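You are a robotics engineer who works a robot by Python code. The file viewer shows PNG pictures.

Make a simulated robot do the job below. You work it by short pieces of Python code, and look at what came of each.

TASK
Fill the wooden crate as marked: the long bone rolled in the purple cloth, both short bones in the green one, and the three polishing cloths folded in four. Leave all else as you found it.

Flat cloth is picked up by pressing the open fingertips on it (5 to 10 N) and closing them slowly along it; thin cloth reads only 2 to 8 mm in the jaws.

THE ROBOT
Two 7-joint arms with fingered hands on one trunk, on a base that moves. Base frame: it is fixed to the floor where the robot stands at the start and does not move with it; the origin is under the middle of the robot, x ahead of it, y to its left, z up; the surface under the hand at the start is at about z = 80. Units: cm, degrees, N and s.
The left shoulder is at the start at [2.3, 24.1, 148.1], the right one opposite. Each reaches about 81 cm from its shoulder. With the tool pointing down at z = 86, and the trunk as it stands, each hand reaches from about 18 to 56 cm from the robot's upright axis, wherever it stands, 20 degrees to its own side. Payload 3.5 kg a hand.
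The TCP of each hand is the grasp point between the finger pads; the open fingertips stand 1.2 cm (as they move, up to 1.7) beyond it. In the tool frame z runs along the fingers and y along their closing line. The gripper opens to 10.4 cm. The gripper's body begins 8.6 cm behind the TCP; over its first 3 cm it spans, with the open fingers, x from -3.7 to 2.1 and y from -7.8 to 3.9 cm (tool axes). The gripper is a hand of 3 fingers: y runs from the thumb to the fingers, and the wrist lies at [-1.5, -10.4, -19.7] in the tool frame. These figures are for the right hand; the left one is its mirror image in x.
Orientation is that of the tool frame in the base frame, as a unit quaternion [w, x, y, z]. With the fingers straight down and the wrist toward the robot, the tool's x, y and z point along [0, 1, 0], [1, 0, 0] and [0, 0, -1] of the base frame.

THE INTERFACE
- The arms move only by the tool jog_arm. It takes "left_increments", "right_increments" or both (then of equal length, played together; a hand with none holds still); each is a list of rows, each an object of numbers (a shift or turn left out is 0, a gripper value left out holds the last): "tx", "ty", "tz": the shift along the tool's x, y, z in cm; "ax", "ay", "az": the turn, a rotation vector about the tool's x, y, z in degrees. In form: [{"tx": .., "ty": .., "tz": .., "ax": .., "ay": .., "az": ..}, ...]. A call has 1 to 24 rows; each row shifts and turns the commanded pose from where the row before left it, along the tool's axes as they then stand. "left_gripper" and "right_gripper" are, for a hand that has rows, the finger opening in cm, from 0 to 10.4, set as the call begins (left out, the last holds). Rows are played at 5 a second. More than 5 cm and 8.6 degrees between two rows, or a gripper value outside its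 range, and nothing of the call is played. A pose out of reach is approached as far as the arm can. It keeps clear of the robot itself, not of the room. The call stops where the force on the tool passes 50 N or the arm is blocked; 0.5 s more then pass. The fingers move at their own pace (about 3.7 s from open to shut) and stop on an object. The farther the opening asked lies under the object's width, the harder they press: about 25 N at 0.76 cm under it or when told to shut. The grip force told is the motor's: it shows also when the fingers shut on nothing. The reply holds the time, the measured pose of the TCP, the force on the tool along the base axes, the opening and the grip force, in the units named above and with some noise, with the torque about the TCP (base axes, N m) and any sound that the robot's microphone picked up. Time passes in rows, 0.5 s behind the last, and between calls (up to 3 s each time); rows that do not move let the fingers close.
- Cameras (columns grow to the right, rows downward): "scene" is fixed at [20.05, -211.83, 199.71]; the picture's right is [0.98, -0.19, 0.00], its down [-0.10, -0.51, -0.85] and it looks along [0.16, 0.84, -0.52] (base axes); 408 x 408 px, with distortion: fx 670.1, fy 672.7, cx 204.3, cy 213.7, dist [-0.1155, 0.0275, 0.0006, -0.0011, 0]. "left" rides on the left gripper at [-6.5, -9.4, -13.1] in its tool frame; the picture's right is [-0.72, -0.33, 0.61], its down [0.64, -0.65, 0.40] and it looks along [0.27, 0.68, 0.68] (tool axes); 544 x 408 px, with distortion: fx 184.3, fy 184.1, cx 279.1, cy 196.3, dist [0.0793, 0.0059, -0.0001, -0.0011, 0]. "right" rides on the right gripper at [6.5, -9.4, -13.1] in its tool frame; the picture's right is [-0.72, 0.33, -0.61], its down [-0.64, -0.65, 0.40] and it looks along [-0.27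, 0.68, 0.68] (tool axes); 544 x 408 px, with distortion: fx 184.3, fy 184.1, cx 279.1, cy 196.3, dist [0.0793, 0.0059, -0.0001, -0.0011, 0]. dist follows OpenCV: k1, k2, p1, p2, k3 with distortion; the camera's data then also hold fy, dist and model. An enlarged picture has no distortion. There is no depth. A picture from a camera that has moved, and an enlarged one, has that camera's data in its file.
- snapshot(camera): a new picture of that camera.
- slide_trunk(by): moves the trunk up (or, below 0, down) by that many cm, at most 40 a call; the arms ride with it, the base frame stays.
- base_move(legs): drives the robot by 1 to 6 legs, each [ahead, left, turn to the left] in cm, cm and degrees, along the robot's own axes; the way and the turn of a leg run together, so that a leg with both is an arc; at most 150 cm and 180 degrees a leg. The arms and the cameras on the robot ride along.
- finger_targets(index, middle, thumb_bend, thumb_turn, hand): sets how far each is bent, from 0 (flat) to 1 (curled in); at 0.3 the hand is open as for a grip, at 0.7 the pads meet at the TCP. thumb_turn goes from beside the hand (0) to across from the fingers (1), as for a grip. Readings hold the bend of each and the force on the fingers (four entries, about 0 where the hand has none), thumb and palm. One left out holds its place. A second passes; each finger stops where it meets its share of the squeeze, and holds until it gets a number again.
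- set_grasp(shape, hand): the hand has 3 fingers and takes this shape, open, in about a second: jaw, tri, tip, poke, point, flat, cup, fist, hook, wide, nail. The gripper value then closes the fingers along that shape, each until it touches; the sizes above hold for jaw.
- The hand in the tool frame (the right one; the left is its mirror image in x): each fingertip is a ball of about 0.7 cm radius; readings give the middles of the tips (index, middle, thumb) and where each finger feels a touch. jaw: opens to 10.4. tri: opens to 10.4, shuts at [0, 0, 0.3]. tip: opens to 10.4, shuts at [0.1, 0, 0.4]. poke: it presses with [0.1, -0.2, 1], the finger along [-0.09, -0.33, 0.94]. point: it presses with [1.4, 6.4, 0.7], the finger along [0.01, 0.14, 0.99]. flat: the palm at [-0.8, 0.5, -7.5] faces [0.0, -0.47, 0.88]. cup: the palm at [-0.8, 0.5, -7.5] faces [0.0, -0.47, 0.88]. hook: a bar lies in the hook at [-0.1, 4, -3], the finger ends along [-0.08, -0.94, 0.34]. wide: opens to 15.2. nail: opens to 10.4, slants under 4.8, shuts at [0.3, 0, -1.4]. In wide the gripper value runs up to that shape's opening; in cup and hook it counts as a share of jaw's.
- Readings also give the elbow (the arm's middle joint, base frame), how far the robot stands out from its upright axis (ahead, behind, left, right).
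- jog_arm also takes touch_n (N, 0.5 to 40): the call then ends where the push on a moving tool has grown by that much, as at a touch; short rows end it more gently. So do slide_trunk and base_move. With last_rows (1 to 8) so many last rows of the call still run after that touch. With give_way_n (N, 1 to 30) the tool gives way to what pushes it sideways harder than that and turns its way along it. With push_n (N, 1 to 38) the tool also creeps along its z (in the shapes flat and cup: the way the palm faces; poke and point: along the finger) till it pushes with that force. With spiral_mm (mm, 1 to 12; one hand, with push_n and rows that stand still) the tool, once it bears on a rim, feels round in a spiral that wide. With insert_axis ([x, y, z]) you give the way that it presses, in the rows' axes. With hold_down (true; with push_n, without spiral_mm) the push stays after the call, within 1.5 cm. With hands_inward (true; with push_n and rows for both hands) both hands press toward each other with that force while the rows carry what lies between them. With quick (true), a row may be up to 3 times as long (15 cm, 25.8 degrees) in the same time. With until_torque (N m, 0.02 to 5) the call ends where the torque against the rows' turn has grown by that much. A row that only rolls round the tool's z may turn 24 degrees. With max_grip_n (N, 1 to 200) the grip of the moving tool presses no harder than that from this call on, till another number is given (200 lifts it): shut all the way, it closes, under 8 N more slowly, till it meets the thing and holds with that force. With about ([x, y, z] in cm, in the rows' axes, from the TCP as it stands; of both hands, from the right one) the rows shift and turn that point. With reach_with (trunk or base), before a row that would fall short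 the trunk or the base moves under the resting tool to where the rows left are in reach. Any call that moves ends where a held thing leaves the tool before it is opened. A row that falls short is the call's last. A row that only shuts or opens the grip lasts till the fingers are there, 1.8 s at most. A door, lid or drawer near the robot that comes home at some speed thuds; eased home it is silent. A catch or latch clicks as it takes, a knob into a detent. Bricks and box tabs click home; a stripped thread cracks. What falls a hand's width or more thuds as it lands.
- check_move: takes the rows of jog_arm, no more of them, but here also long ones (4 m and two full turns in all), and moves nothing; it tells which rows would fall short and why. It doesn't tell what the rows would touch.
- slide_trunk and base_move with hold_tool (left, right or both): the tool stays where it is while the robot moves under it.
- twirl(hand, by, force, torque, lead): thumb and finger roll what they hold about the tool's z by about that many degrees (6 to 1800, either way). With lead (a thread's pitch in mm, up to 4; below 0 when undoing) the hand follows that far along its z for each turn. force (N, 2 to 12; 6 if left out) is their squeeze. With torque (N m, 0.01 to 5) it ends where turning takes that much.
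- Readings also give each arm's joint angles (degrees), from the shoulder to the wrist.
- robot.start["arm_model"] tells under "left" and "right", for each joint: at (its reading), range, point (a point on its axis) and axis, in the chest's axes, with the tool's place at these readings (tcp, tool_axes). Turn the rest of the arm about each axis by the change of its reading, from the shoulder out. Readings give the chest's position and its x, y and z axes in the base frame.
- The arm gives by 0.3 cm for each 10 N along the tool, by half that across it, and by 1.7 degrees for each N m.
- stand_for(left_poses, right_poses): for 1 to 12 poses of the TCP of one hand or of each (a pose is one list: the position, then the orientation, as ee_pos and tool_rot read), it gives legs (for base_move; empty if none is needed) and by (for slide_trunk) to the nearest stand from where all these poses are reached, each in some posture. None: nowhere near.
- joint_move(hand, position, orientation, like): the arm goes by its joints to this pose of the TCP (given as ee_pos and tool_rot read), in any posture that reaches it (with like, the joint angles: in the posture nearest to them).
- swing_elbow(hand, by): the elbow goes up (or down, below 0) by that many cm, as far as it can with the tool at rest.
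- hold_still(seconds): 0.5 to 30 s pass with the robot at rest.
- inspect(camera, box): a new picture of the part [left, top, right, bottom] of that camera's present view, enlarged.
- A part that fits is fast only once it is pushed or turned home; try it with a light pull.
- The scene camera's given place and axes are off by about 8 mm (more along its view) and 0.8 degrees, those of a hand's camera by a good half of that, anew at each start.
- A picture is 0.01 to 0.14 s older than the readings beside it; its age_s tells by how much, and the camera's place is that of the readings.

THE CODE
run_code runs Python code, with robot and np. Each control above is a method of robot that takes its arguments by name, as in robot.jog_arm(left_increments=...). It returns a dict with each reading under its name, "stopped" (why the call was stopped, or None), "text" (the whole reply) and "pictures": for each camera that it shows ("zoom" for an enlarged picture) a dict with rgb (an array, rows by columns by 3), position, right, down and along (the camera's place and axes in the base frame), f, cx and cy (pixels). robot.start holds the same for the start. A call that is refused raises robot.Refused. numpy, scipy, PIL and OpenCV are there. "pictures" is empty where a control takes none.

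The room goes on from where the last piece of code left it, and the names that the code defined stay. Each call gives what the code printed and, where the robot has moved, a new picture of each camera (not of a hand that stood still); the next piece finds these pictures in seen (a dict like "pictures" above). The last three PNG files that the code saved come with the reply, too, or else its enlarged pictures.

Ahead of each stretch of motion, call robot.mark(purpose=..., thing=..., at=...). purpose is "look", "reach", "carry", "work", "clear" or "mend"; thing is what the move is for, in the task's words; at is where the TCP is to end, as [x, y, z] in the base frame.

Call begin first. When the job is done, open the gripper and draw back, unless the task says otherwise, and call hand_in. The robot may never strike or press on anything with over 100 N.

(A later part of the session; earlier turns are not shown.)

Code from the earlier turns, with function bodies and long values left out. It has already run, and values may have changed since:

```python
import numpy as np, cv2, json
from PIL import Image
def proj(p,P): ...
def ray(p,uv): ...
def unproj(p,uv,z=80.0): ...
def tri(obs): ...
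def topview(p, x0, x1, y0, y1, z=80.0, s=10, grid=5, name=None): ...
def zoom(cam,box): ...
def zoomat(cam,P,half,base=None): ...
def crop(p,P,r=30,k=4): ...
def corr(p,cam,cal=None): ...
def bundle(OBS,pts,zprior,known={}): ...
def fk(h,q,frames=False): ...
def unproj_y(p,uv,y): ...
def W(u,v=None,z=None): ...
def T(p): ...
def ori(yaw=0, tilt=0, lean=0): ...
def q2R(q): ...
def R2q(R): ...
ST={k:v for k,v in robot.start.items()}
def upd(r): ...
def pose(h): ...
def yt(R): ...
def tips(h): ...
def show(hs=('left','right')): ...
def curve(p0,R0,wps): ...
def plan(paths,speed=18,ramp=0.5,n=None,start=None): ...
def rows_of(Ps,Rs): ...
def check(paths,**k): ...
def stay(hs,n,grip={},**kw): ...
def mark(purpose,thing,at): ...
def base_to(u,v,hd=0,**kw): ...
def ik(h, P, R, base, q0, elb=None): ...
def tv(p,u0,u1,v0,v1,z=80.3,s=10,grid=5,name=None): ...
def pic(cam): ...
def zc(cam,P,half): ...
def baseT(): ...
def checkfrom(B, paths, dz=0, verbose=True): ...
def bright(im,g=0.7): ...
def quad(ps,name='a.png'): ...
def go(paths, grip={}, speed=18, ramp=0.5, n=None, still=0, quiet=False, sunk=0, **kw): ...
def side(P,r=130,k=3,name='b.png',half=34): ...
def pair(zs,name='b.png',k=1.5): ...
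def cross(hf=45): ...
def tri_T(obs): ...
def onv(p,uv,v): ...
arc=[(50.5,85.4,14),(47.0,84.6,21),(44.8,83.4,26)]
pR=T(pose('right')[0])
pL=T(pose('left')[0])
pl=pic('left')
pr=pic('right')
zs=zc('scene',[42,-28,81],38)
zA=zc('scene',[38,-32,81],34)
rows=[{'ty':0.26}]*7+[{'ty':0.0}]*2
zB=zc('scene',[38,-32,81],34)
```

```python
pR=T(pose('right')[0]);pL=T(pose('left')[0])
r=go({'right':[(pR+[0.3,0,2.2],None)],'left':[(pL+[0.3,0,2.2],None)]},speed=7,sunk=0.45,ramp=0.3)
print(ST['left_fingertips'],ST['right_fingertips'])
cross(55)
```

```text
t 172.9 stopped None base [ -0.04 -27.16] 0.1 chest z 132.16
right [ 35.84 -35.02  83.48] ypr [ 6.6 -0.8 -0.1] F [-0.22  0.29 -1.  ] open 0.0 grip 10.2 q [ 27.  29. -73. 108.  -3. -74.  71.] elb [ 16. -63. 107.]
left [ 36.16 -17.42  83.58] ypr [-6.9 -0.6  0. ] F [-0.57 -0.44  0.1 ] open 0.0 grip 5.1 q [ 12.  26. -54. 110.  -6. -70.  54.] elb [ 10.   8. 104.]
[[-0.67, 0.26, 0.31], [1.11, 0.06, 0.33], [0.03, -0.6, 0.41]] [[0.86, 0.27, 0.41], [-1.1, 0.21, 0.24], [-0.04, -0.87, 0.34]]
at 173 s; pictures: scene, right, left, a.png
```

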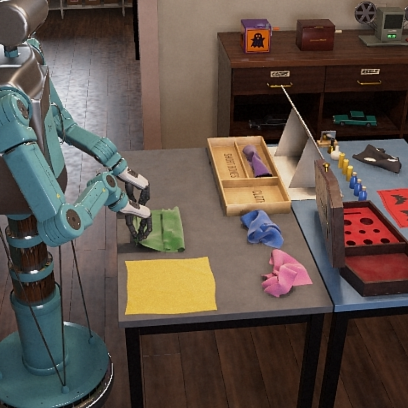

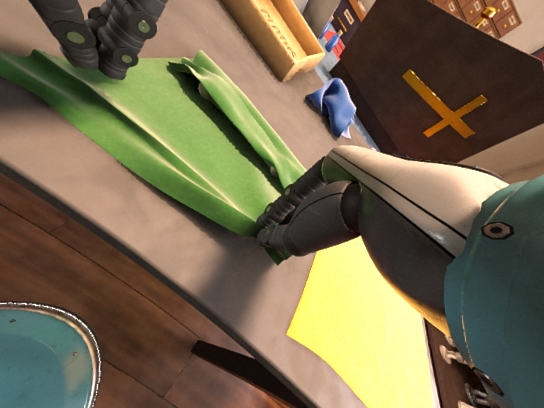

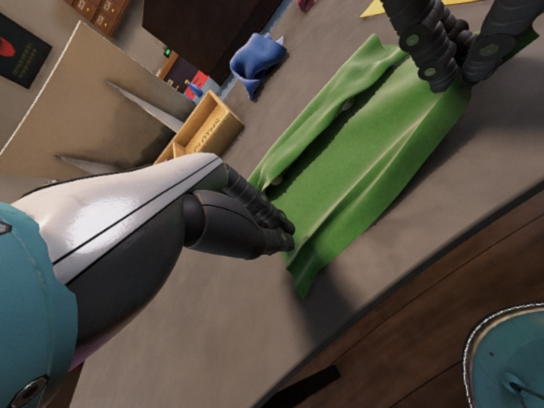

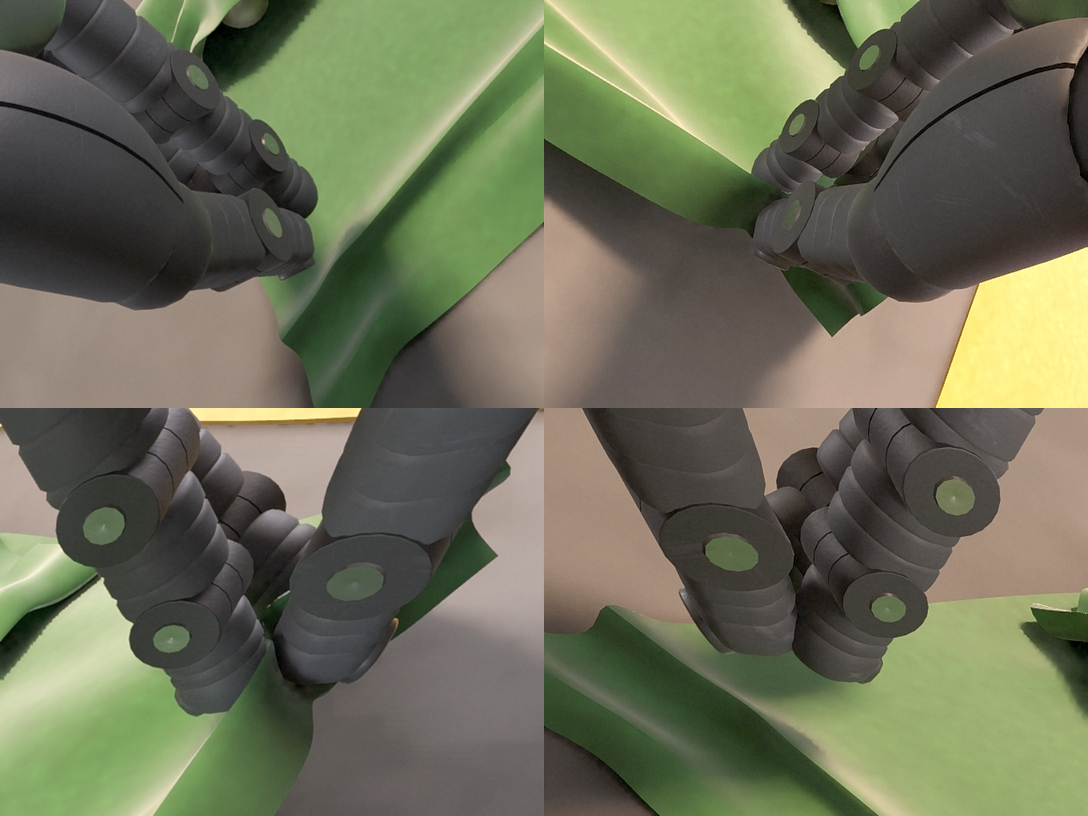

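```python
zl=zc('left',[34,-18,80.5],110);zr=zc('right',[34,-20,80.5],90)
Image.fromarray(bright(np.hstack([tv(zl,28,44,-30,-10,z=80.2,s=26,grid=2),tv(zr,28,44,-30,-10,z=80.2,s=26,grid=2)]))).save('a.png')
```

```text
at 175 s; pictures: a.png
```

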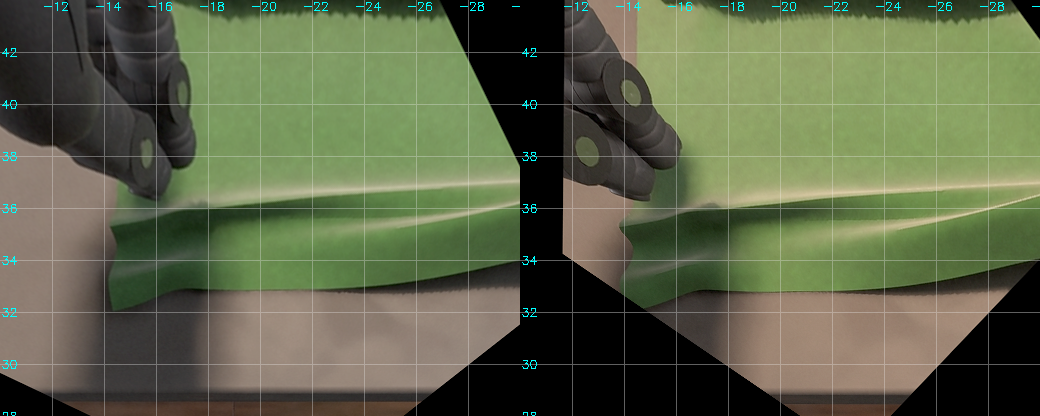

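```python
mark('mend','green cloth',[35.5,-17.4,81.2])
r=go({'left':[([35.5,-17.4,83.2],ori(-5,-0.8))]},grip={'left':4.9},n=4,ramp=0,quiet=True)
r=go({'left':[([35.5,-17.4,81.45],ori(-5,-0.8))]},speed=7,ramp=0.3,quiet=True)
r=stay(['left'],4,push_n=8)
print(tips('left'),ST['left_finger forces'])
rows=[{'ty':0.08}]*8+[{'ty':0.0}]*2
r=upd(robot.jog_arm(left_increments=rows,left_gripper=0,push_n=8,max_grip_n=10)); show()
print(ST['left_fingertips'],ST['left_finger forces']); cross()
```

```text
t 178.4 stopped None base [ -0.04 -27.16] 0.1 chest z 132.16
left [ 35.64 -17.45  81.21] ypr [-4.8 -0.2 -0.1] F [-0.99 -0.17  8.7 ] open 4.78 grip 0.2 q [ 10.  24. -54. 106. -11. -67.  57.] elb [  9.   7. 104.]
[[ 38.67 -18.34  80.84]
 [ 38.8  -16.64  80.74]
 [ 32.5  -17.17  80.9 ]] [0.2, 0.0, 0.0, 0.1, 0.6, 0.0]
t 183.3 stopped None base [ -0.04 -27.16] 0.1 chest z 132.16
left [ 36.12 -17.49  81.27] ypr [-4.8 -0.9 -0.1] F [-2.01  0.06  6.5 ] open 0.0 grip 10.2 q [ 11.  24. -54. 105.  -9. -67.  56.] elb [  9.   7. 104.]
right [ 35.76 -35.05  83.49] ypr [ 6.6 -0.8 -0.1] F [-0.65  0.76 -1.1 ] open 0.0 grip 10.4 q [ 27.  29. -73. 108.  -3. -74.  71.] elb [ 16. -63. 107.]
[[-0.81, 0.43, 0.52], [0.99, 0.04, 0.39], [-0.04, -0.93, 0.43]] [0.0, 0.0, 0.1, 0.0, 2.8, 0.0]
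at 183 s; pictures: scene, left, a.png
```

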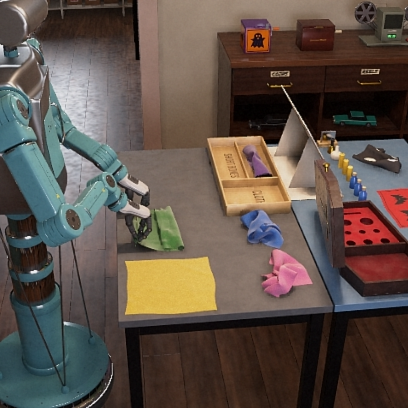

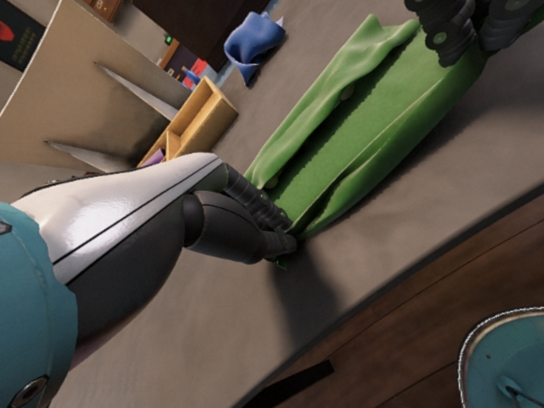

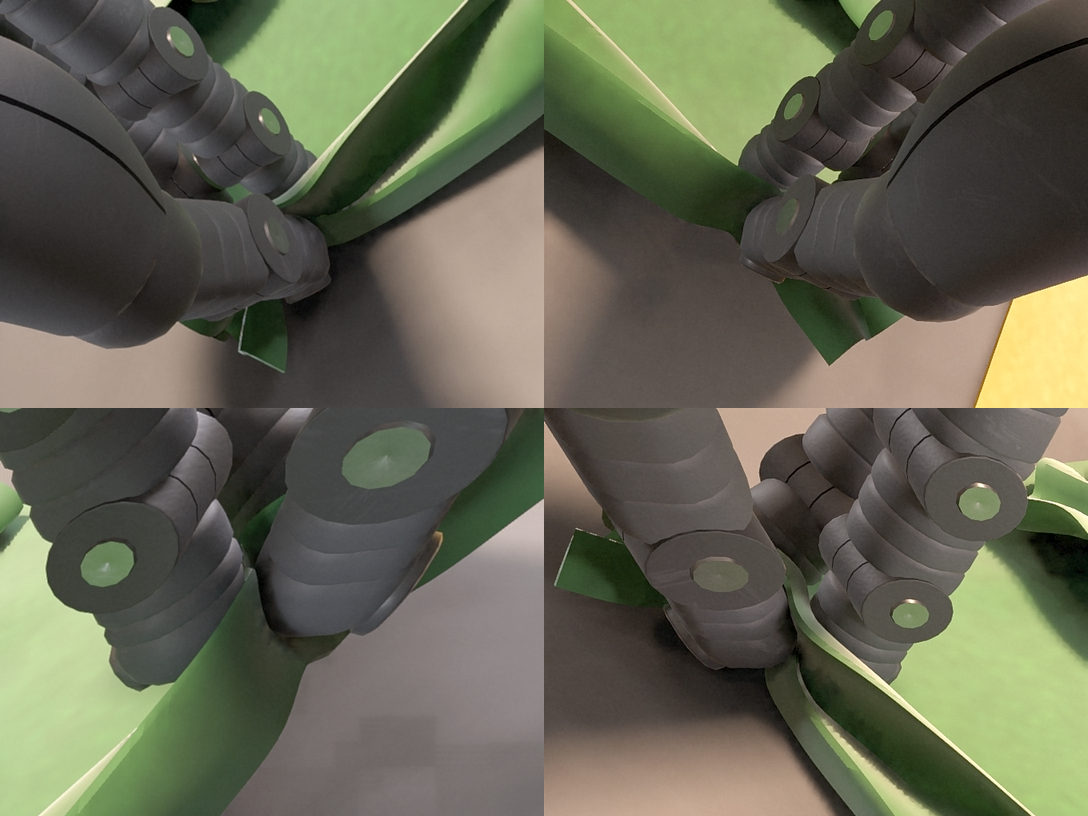

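```python
zs=zc('scene',[43,-28,81],38); pl=pic('left'); pr=pic('right')
Image.fromarray(bright(np.hstack([tv(zs,30,56,-44,-10,z=81,s=16,grid=2),tv(pl,30,56,-44,-10,z=81,s=16,grid=2)]))).save('a.png'); pair([zs],k=2)
```

```text
at 183 s; pictures: a.png, b.png
```

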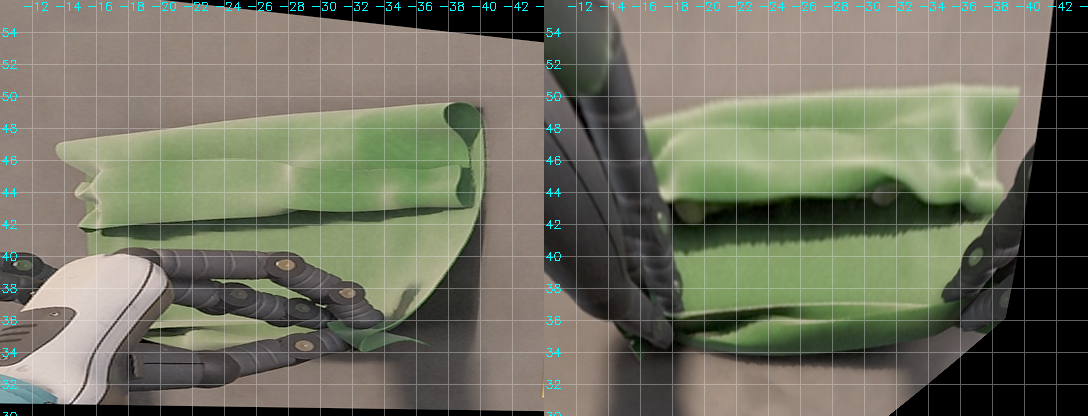

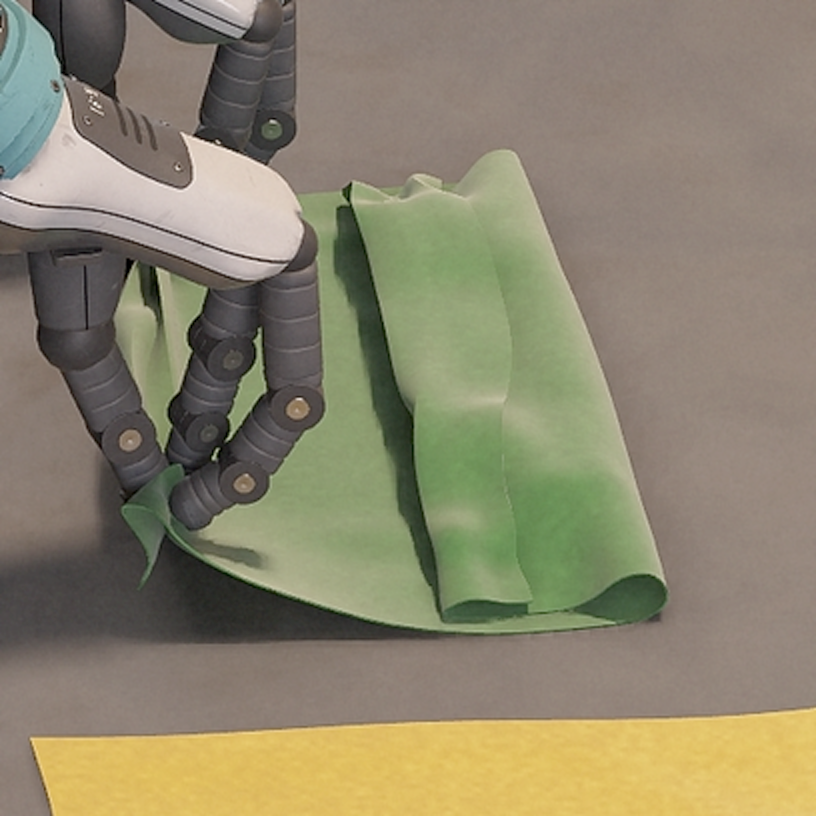

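```python
pR=T(pose('right')[0]);pL=T(pose('left')[0])
dirn=np.array([np.cos(np.radians(5.5)),np.sin(np.radians(5.5)),0])
mark('work','green cloth',[50.2,-33.7,83.5])
aR=[(1.0,85.3,-1),(5,87.6,-4),(10,87.0,-10),(13,85.0,-16),(14.4,83.4,-20)]
aL=[(0.4,83.5,-1),(3.5,86.0,-4),(7.3,86.3,-10),(9.5,85.2,-16),(10.8,84.1,-20)]
paths={'right':[(pR*[1,1,0]+dirn*d+[0,0,z],ori(10,t)) for d,z,t in aR],'left':[(pL*[1,1,0]+dirn*d+[0,0,z+0.3],ori(-3,t)) for d,z,t in aL]}
c=check(paths,speed=8)
if 'every row' in c['text']:
    r=go(paths,speed=8)
    print(ST['left_fingertips'],ST['right_fingertips'])
    pair([zc('scene',[47,-28,82],34)],k=2); cross(80)
```

```text
14 rows: every row is in reach
left fingertips at the last pose, as now bent (base frame): [[45.7, -20.4, 83.5], [45.7, -18.5, 83.7], [44.6, -19.5, 84.0]]
right fingertips at the last pose, as now bent (base frame): [[47.8, -36.2, 82.9], [47.9, -38.1, 83.0], [46.7, -37.1, 83.3]]
t 186.6 stopped None base [ -0.04 -27.16] 0.1 chest z 132.21
right [ 50.16 -33.55  83.38] ypr [ 10.5 -19.8   0.1] F [-0.45  0.67 -1.  ] open 0.0 grip 10.0 q [ 50.   9. -66.  59.  35. -66.  38.] elb [ 27. -53. 112.]
left [ 46.89 -16.4   84.16] ypr [ -3.  -19.8   0. ] F [-0.33 -1.03  0.1 ] open 0.0 grip 10.4 q [ 34.  12. -44.  77.  20. -78.  36.] elb [ 21.   1. 108.]
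[[-0.81, 0.43, 0.52], [0.99, 0.04, 0.39], [-0.04, -0.93, 0.43]] [[0.86, 0.27, 0.41], [-1.1, 0.21, 0.24], [-0.04, -0.87, 0.34]]
at 187 s; pictures: scene, right, left, b.png, a.png
```

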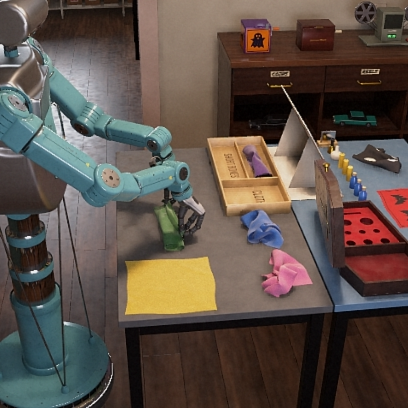

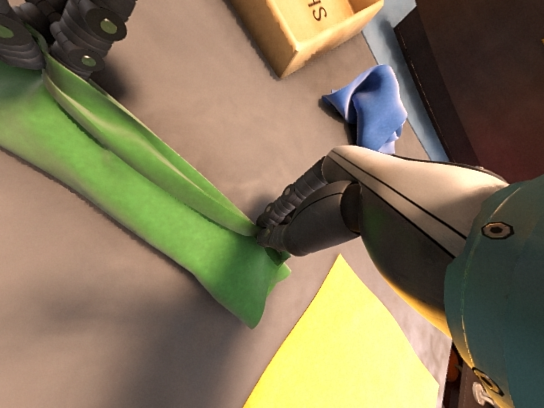

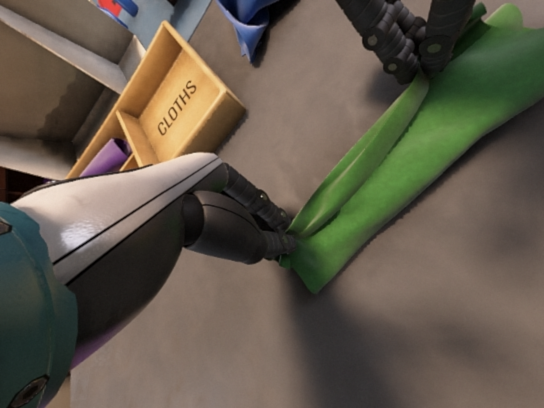

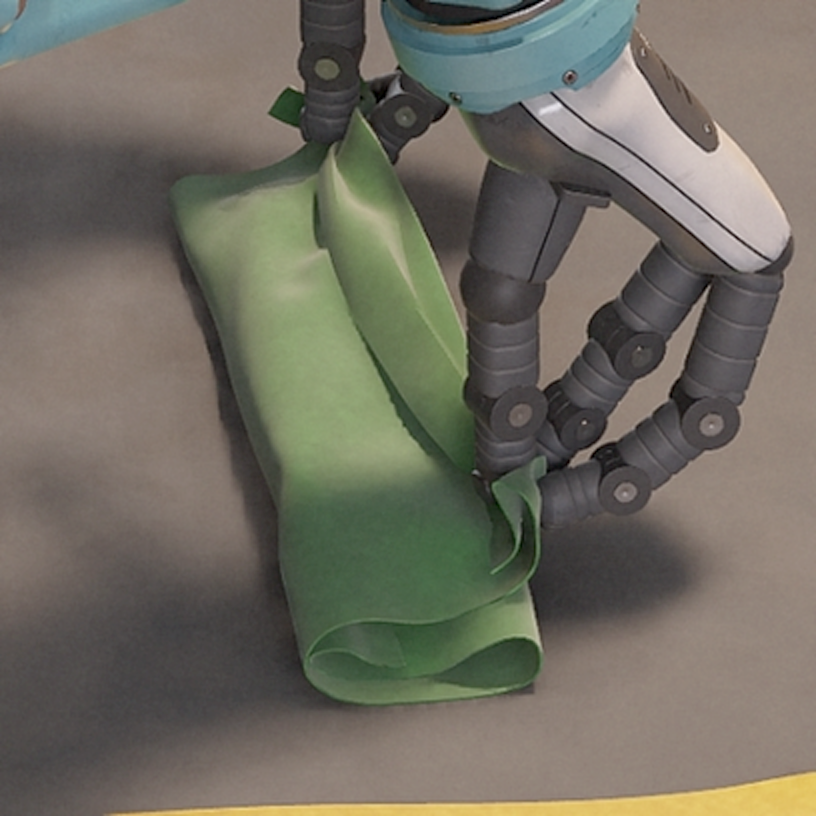

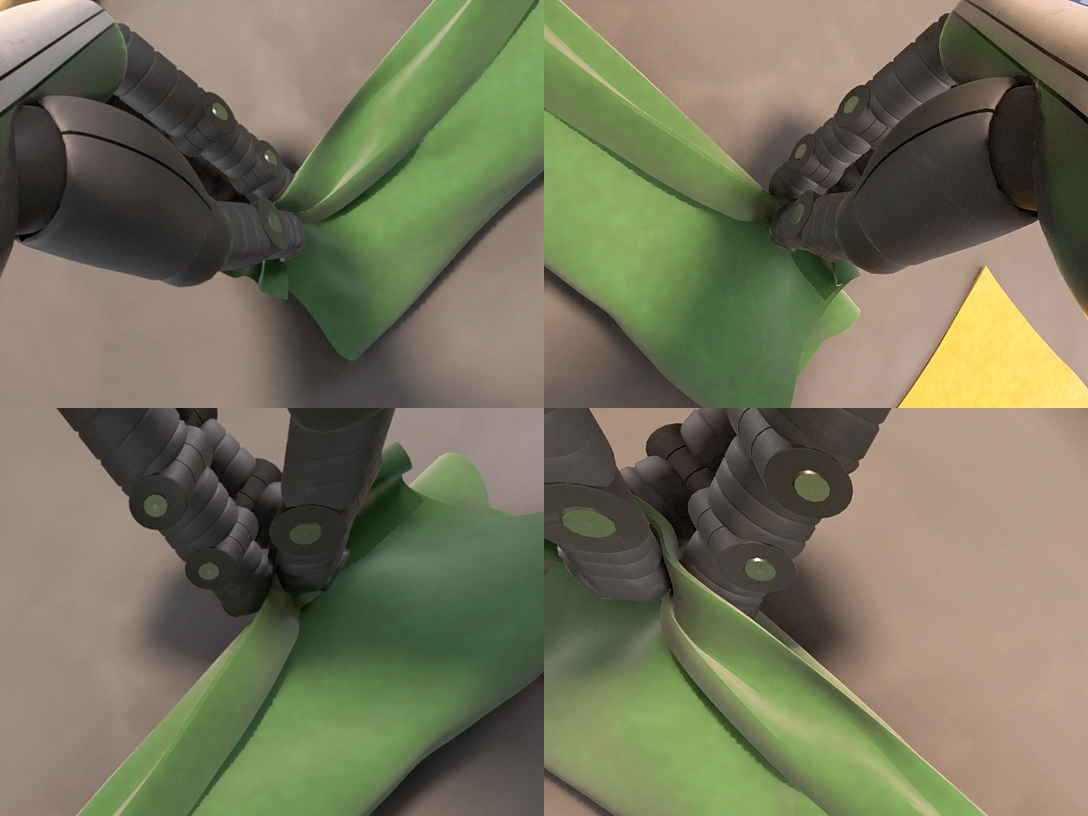

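```python
pR=T(pose('right')[0]);pL=T(pose('left')[0])
mark('work','green cloth',[58,-33,81.7])
r=go({'right':[(pR*[1,1,0]+dirn*1.1+[0,0,83.0],ori(10,-20))],'left':[(pL*[1,1,0]+dirn*1.3+[0,0,83.4],ori(-3,-20))]},n=3,ramp=0,quiet=True)
aR=[(2.3,82.8,-16),(4.6,82.1,-8),(8.0,81.7,0)]
aL=[(2.6,83.2,-16),(5.0,82.2,-8),(9.0,81.7,0)]
paths={'right':[(pR*[1,1,0]+dirn*d+[0,0,z],ori(10,t)) for d,z,t in aR],'left':[(pL*[1,1,0]+dirn*d+[0,0,z],ori(-3,t)) for d,z,t in aL]}
r=go(paths,grip={'left':2.2,'right':2.2},speed=6,touch_n=8)
pair([zc('scene',[50,-28,82],34)],k=2); cross(80)
```

```text
t 191.5 stopped None base [ -0.04 -27.16] 0.1 chest z 132.21
right [ 58.16 -32.85  81.69] ypr [9.6 0.  0.2] F [-0.85  0.74 -0.3 ] open 2.42 grip 0.0 q [ 49.   4. -66.  44.  20. -41.  44.] elb [ 27. -51. 112.]
left [ 55.84 -15.62  81.59] ypr [-3.  -0.6 -0.1] F [-0.22  0.29  0.3 ] open 2.21 grip 0.1 q [ 36.   9. -45.  61.   7. -51.  39.] elb [ 22.  -0. 108.]
at 192 s; pictures: scene, right, left, b.png, a.png
```

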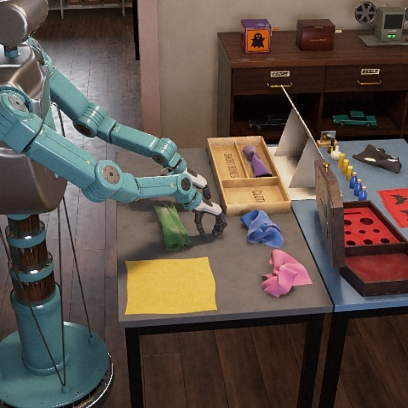

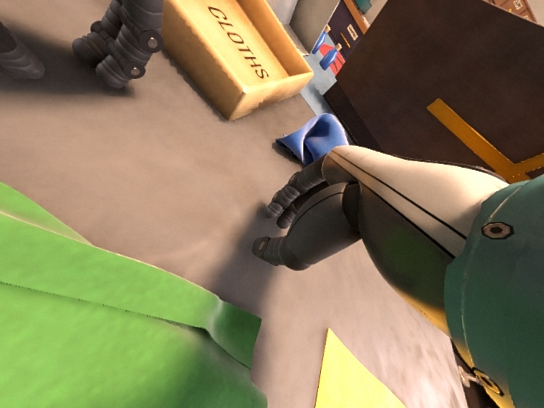

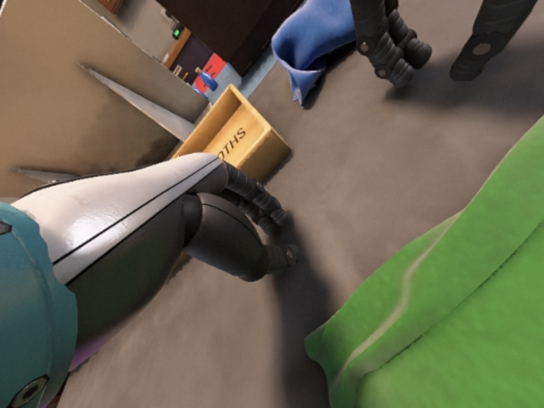

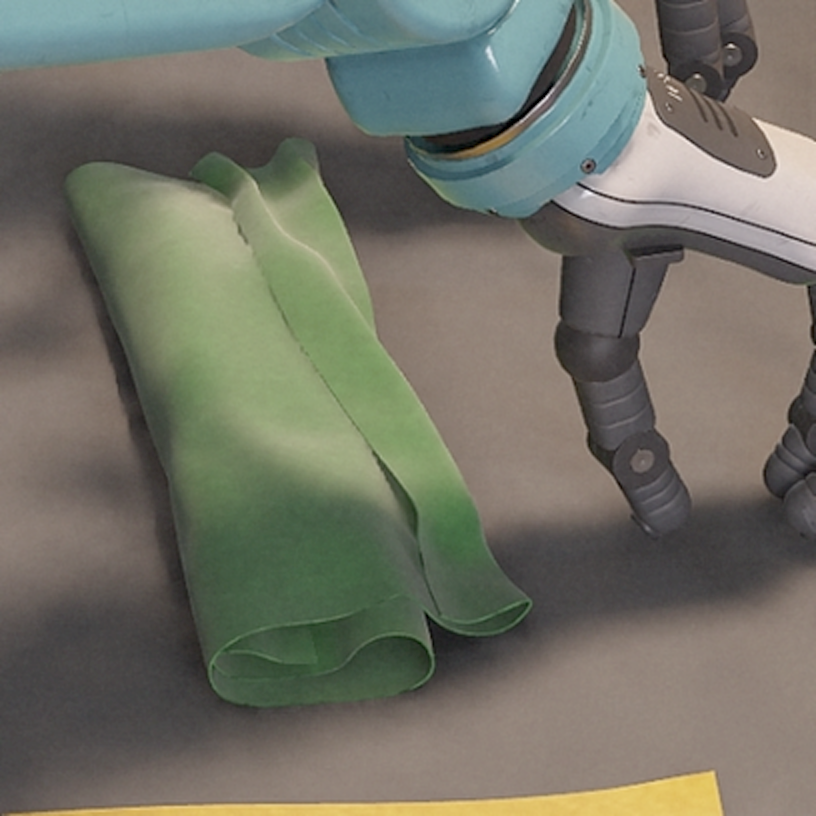

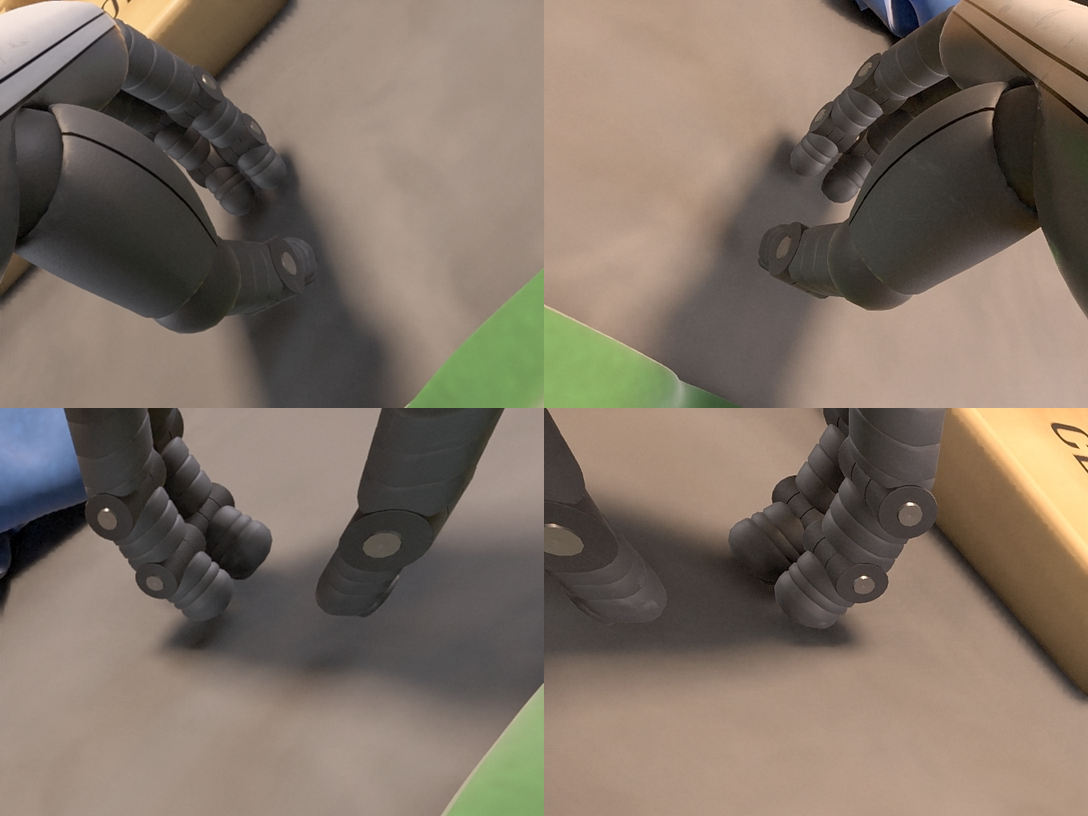

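```python
mark('mend','green cloth',[49.5,-23,84])
r=go({'right':[([57.5,-33.5,86],ori(9,0)),([54,-44,92],ori(12,0))],'left':[([55.3,-16,86],ori(-2,0)),([50,-22.5,87],ori(6,4))]},grip={'left':4.2},speed=14)
pl=pic('left');pr=pic('right'); zs=zc('scene',[47,-28,82],34)
Image.fromarray(bright(np.hstack([tv(zs,38,58,-42,-12,z=82.6,s=18,grid=2),tv(pl,38,58,-42,-12,z=82.6,s=18,grid=2)]))).save('a.png'); pair([zs],k=2)
```

```text
t 193.9 stopped None base [ -0.04 -27.16] 0.1 chest z 132.18
right [ 54.01 -44.    92.06] ypr [12.   0.4  0.1] F [-0.2   1.49 -0.7 ] open 2.42 grip 0.0 q [ 47.  35. -62.  90.  30. -58.  42.] elb [ 23. -66. 114.]
left [ 49.97 -22.45  86.95] ypr [5.9 4.2 0.3] F [0.16 0.51 0.  ] open 4.14 grip 0.1 q [ 28.   5. -49.  84. -12. -72.  57.] elb [ 18.  -2. 106.]
at 194 s; pictures: scene, right, left, a.png, b.png
```

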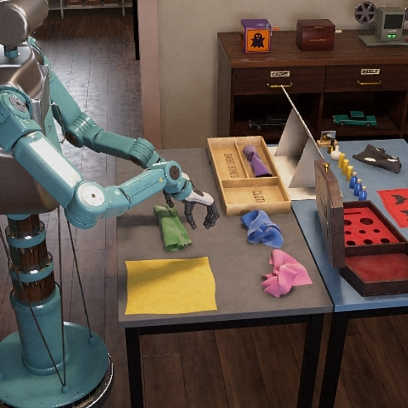

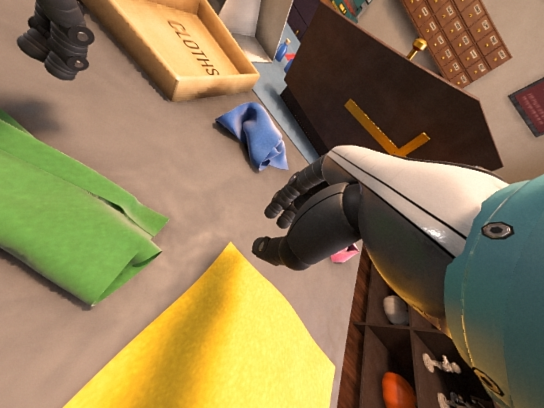

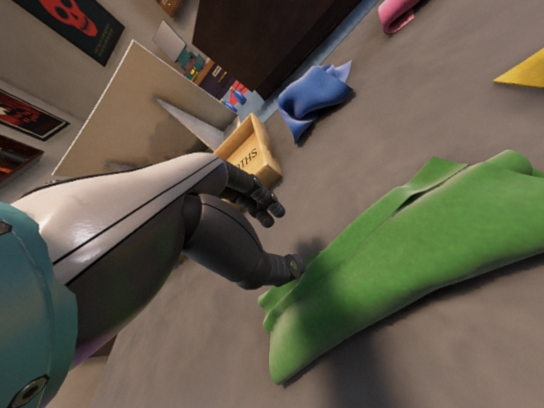

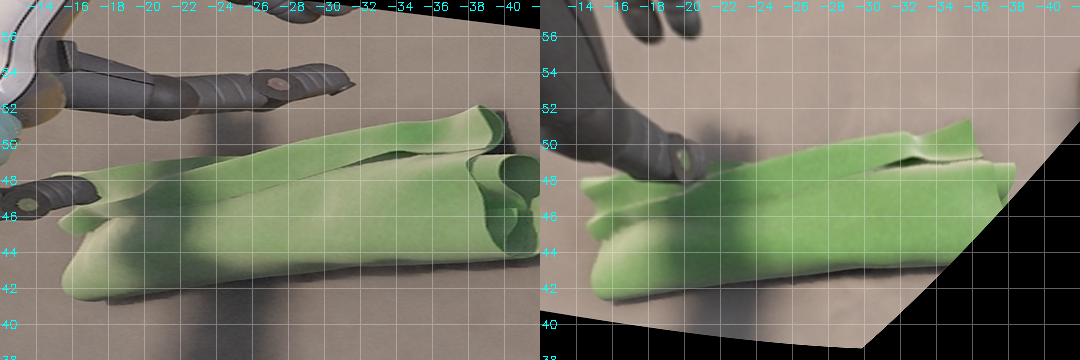

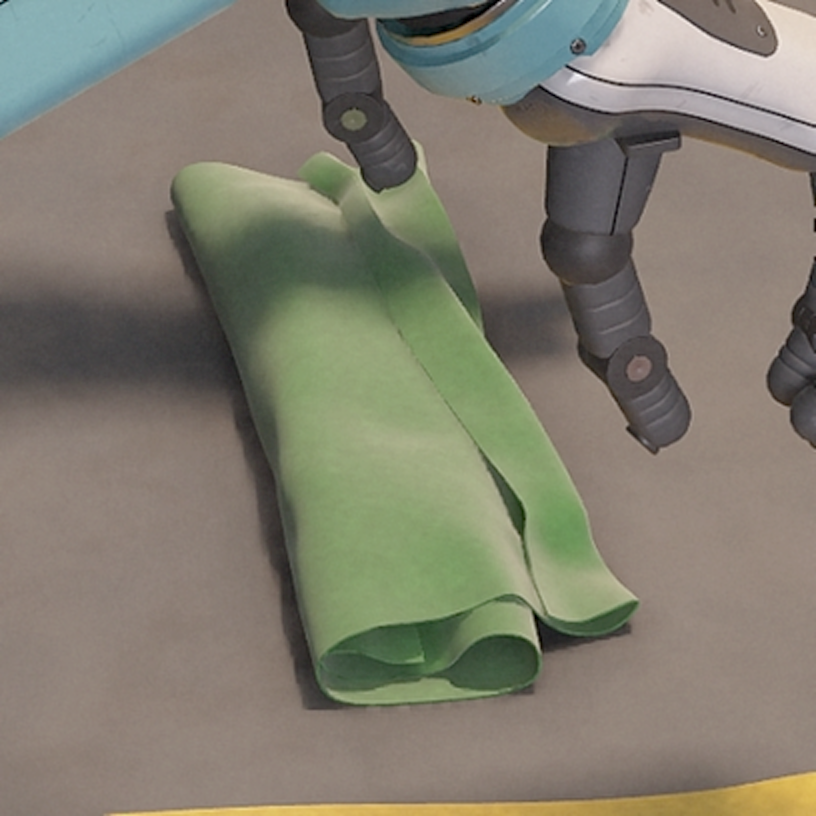

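```python
r=go({'left':[([50.05,-23.0,85.0],ori(7,4))]},speed=8,ramp=0.3,quiet=True)
r=go({'left':[([50.05,-23.0,83.3],ori(7,4))]},n=7,ramp=0,touch_n=3)
p0=T(pose('left')[0]); d7=np.array([np.cos(np.radians(7)),np.sin(np.radians(7)),0])
dz=p0[2]-81.55
wp=[(0.8,0.05),(1.6,0.3),(2.3,0.65),(3.0,0.93),(3.6,1.0),(8.0,1.0)]
r=go({'left':[(p0+d7*d-[0,0,dz*f],None) for d,f in wp]},n=22,ramp=0.2,push_n=3)
pl=pic('left'); zs=zc('scene',[49,-28,82],34)
Image.fromarray(bright(np.hstack([tv(zs,38,60,-42,-12,z=81.5,s=18,grid=2),tv(pic('right'),38,60,-42,-12,z=81.5,s=18,grid=2)]))).save('a.png'); pair([zs],k=2)
```

```text
t 196.5 stopped None base [ -0.04 -27.16] 0.1 chest z 132.18
left [ 50.08 -23.03  83.4 ] ypr [ 6.8  4.1 -0.2] F [-0.17 -0.41  2.5 ] open 4.14 grip 0.0 q [ 28.   3. -49.  75. -15. -66.  60.] elb [ 18.  -4. 105.]
t 201.2 stopped None base [ -0.04 -27.16] 0.1 chest z 132.18
left [ 57.97 -22.06  81.45] ypr [ 7.   4.1 -0.1] F [-1.11  0.12  2.6 ] open 4.16 grip 0.1 q [ 41.  -5. -46.  43. -12. -49.  59.] elb [ 24.  -8. 110.]
at 201 s; pictures: scene, left, a.png, b.png
```

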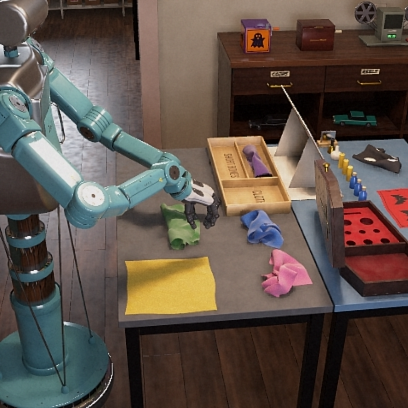

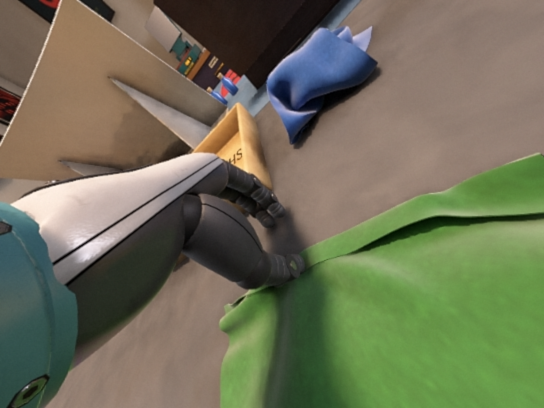

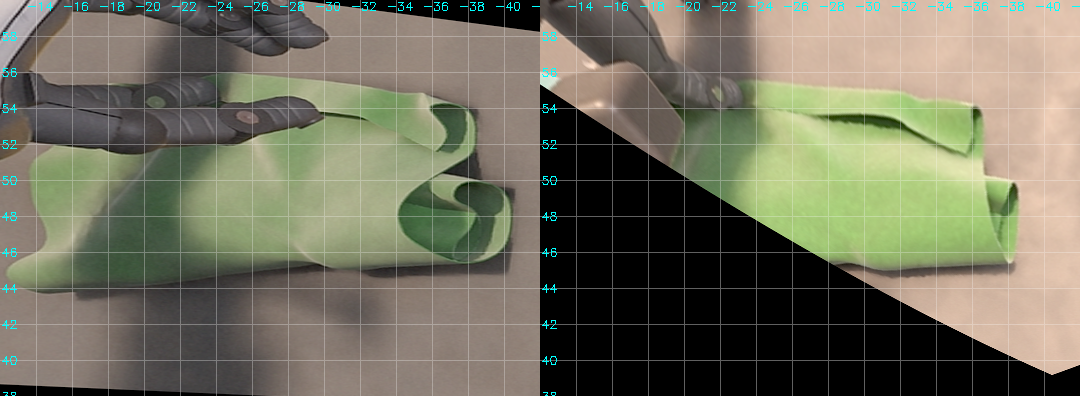

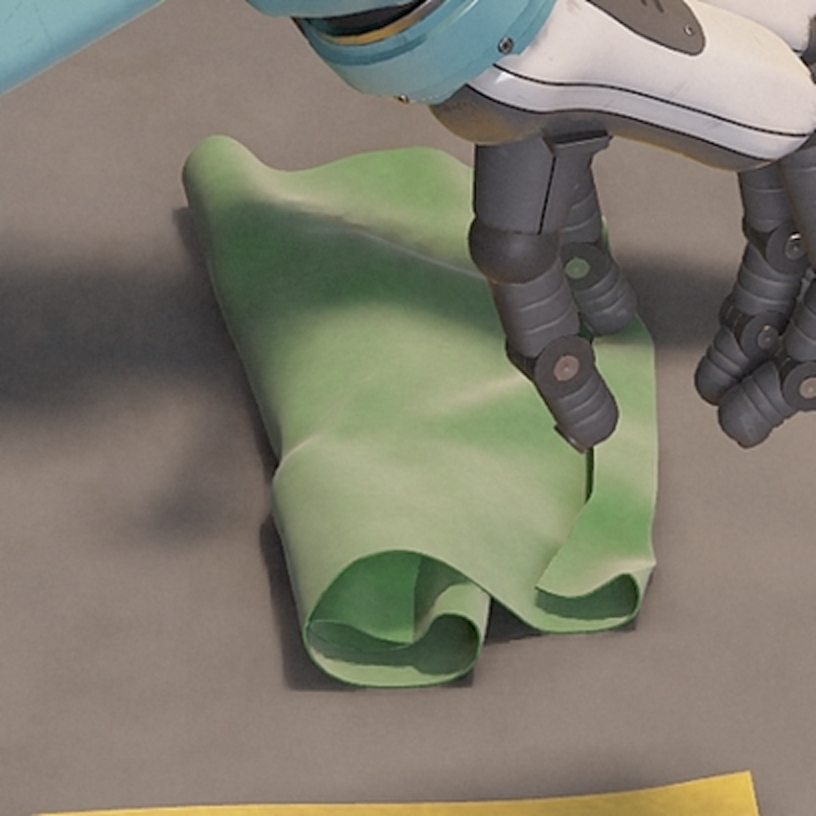

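```python
mark('reach','short bones rolled in the green cloth',[47.5,-26.5,81.3])
r=go({'left':[([57.6,-22.1,84.5],None),([52,-24.5,88],ori(4,0)),([47.8,-26,87],ori(3,0))],'right':[([53.5,-44.5,92],None),([48,-47,92.5],ori(25,0)),([44,-49,93],ori(35,0))]},grip={'left':6.5},speed=14)
pl=pic('left');pr=pic('right'); zs=zc('scene',[49,-28,82],34)
Image.fromarray(bright(np.hstack([tv(zs,38,60,-42,-10,z=81.5,s=12,grid=2),tv(pl,38,60,-42,-10,z=81.5,s=12,grid=2),tv(pr,38,60,-42,-10,z=81.5,s=12,grid=2)]))).save('a.png'); pair([zs,zc('right',[48,-33,81.5],60)],k=1.7)
```

```text
t 203.5 stopped None base [ -0.04 -27.16] 0.1 chest z 132.14
left [ 47.85 -25.99  86.95] ypr [ 3.1 -0.2 -0. ] F [-0.55  0.66  0.2 ] open 6.44 grip 0.0 q [ 32.   4. -56.  82.  -5. -76.  60.] elb [ 20.  -3. 106.]
right [ 44.05 -49.06  93.  ] ypr [34.9  0.1  0.1] F [ 0.15  0.71 -0.6 ] open 2.42 grip 0.1 q [ 43.  58. -66. 110.  48. -45.  20.] elb [ 17. -75. 119.]
at 203 s; pictures: scene, right, left, a.png, b.png
```

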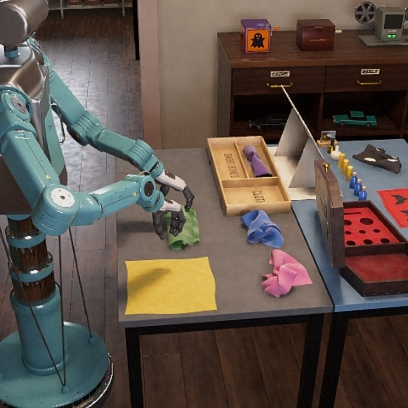

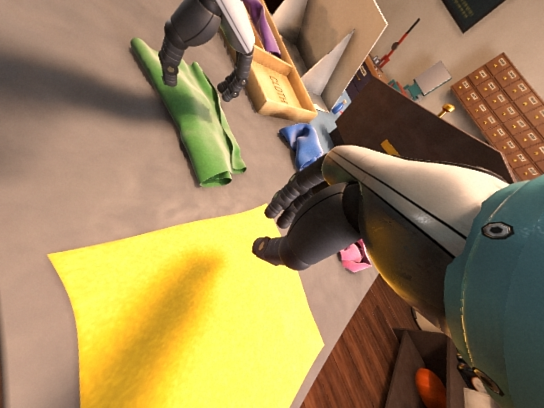

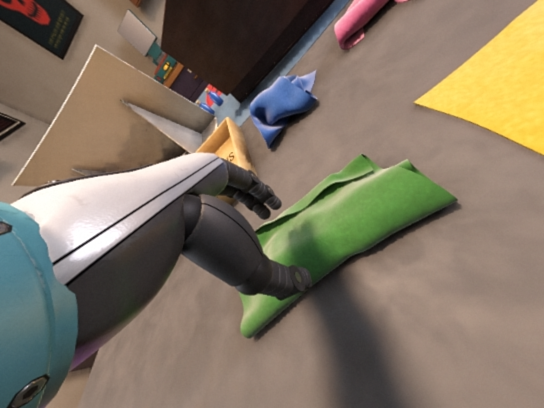

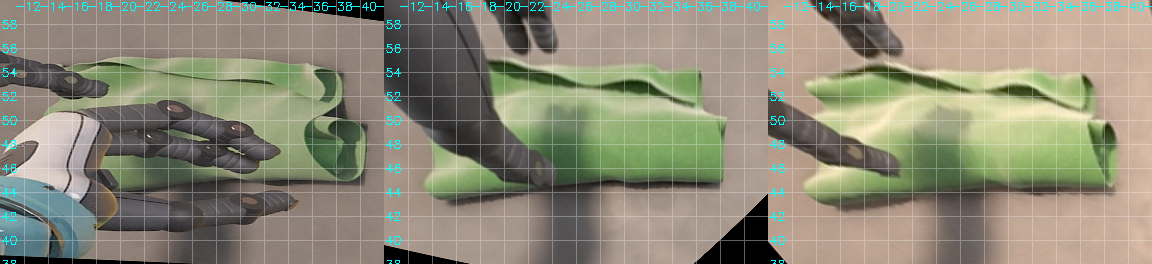

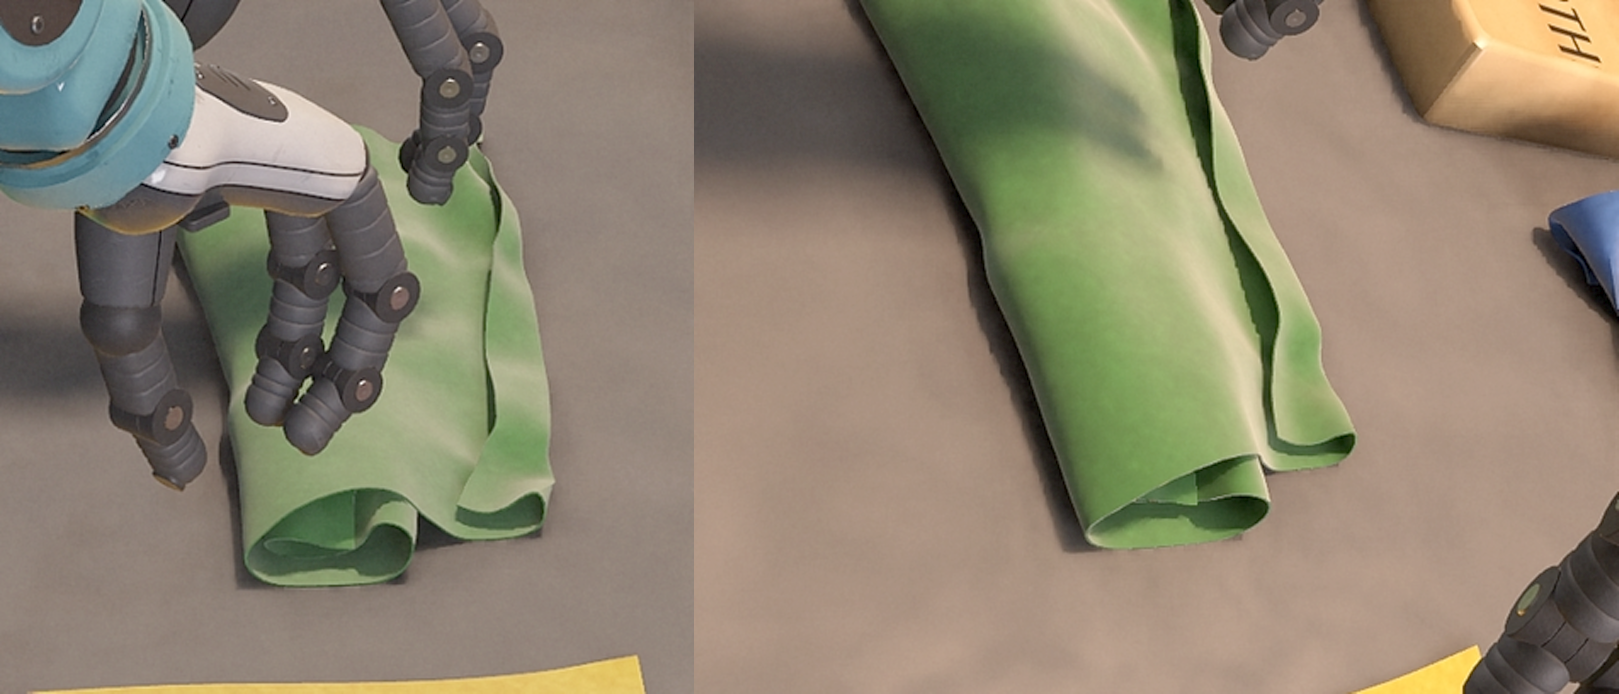

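```python
r=go({'left':[([47.35,-25.6,83.2],ori(1,0))]},speed=10,ramp=0.3,quiet=True)
r=go({'left':[([47.35,-25.6,81.3],ori(1,0))]},n=5,ramp=0,touch_n=4)
r=stay(['left'],7,grip={'left':0},max_grip_n=10)
print(ST['left_fingertips'],tips('left'))
pair([zc('scene',[49,-28,82],34),zc('right',[48,-28,81.5],70)],k=1.7)
```

```text
t 206.0 stopped None base [ -0.04 -27.16] 0.1 chest z 132.17
left [ 47.4  -25.63  81.3 ] ypr [0.8 0.2 0. ] F [-0.69 -0.15  0.8 ] open 6.44 grip 0.0 q [ 31.   4. -59.  73.  -7. -65.  62.] elb [ 19.  -3. 106.]
t 209.6 stopped None base [ -0.04 -27.16] 0.1 chest z 132.17
left [ 47.41 -25.64  81.31] ypr [0.8 0.2 0. ] F [-0.29 -0.12  0.  ] open 2.9 grip 9.4 q [ 31.   4. -59.  73.  -7. -65.  62.] elb [ 19.  -3. 106.]
[[-0.54, 1.57, 0.39], [1.14, 1.62, 0.57], [0.04, -3.43, 0.34]] [[ 48.99 -26.15  80.92]
 [ 49.02 -24.47  80.74]
 [ 43.98 -25.64  80.96]]
at 210 s; pictures: scene, left, b.png
```

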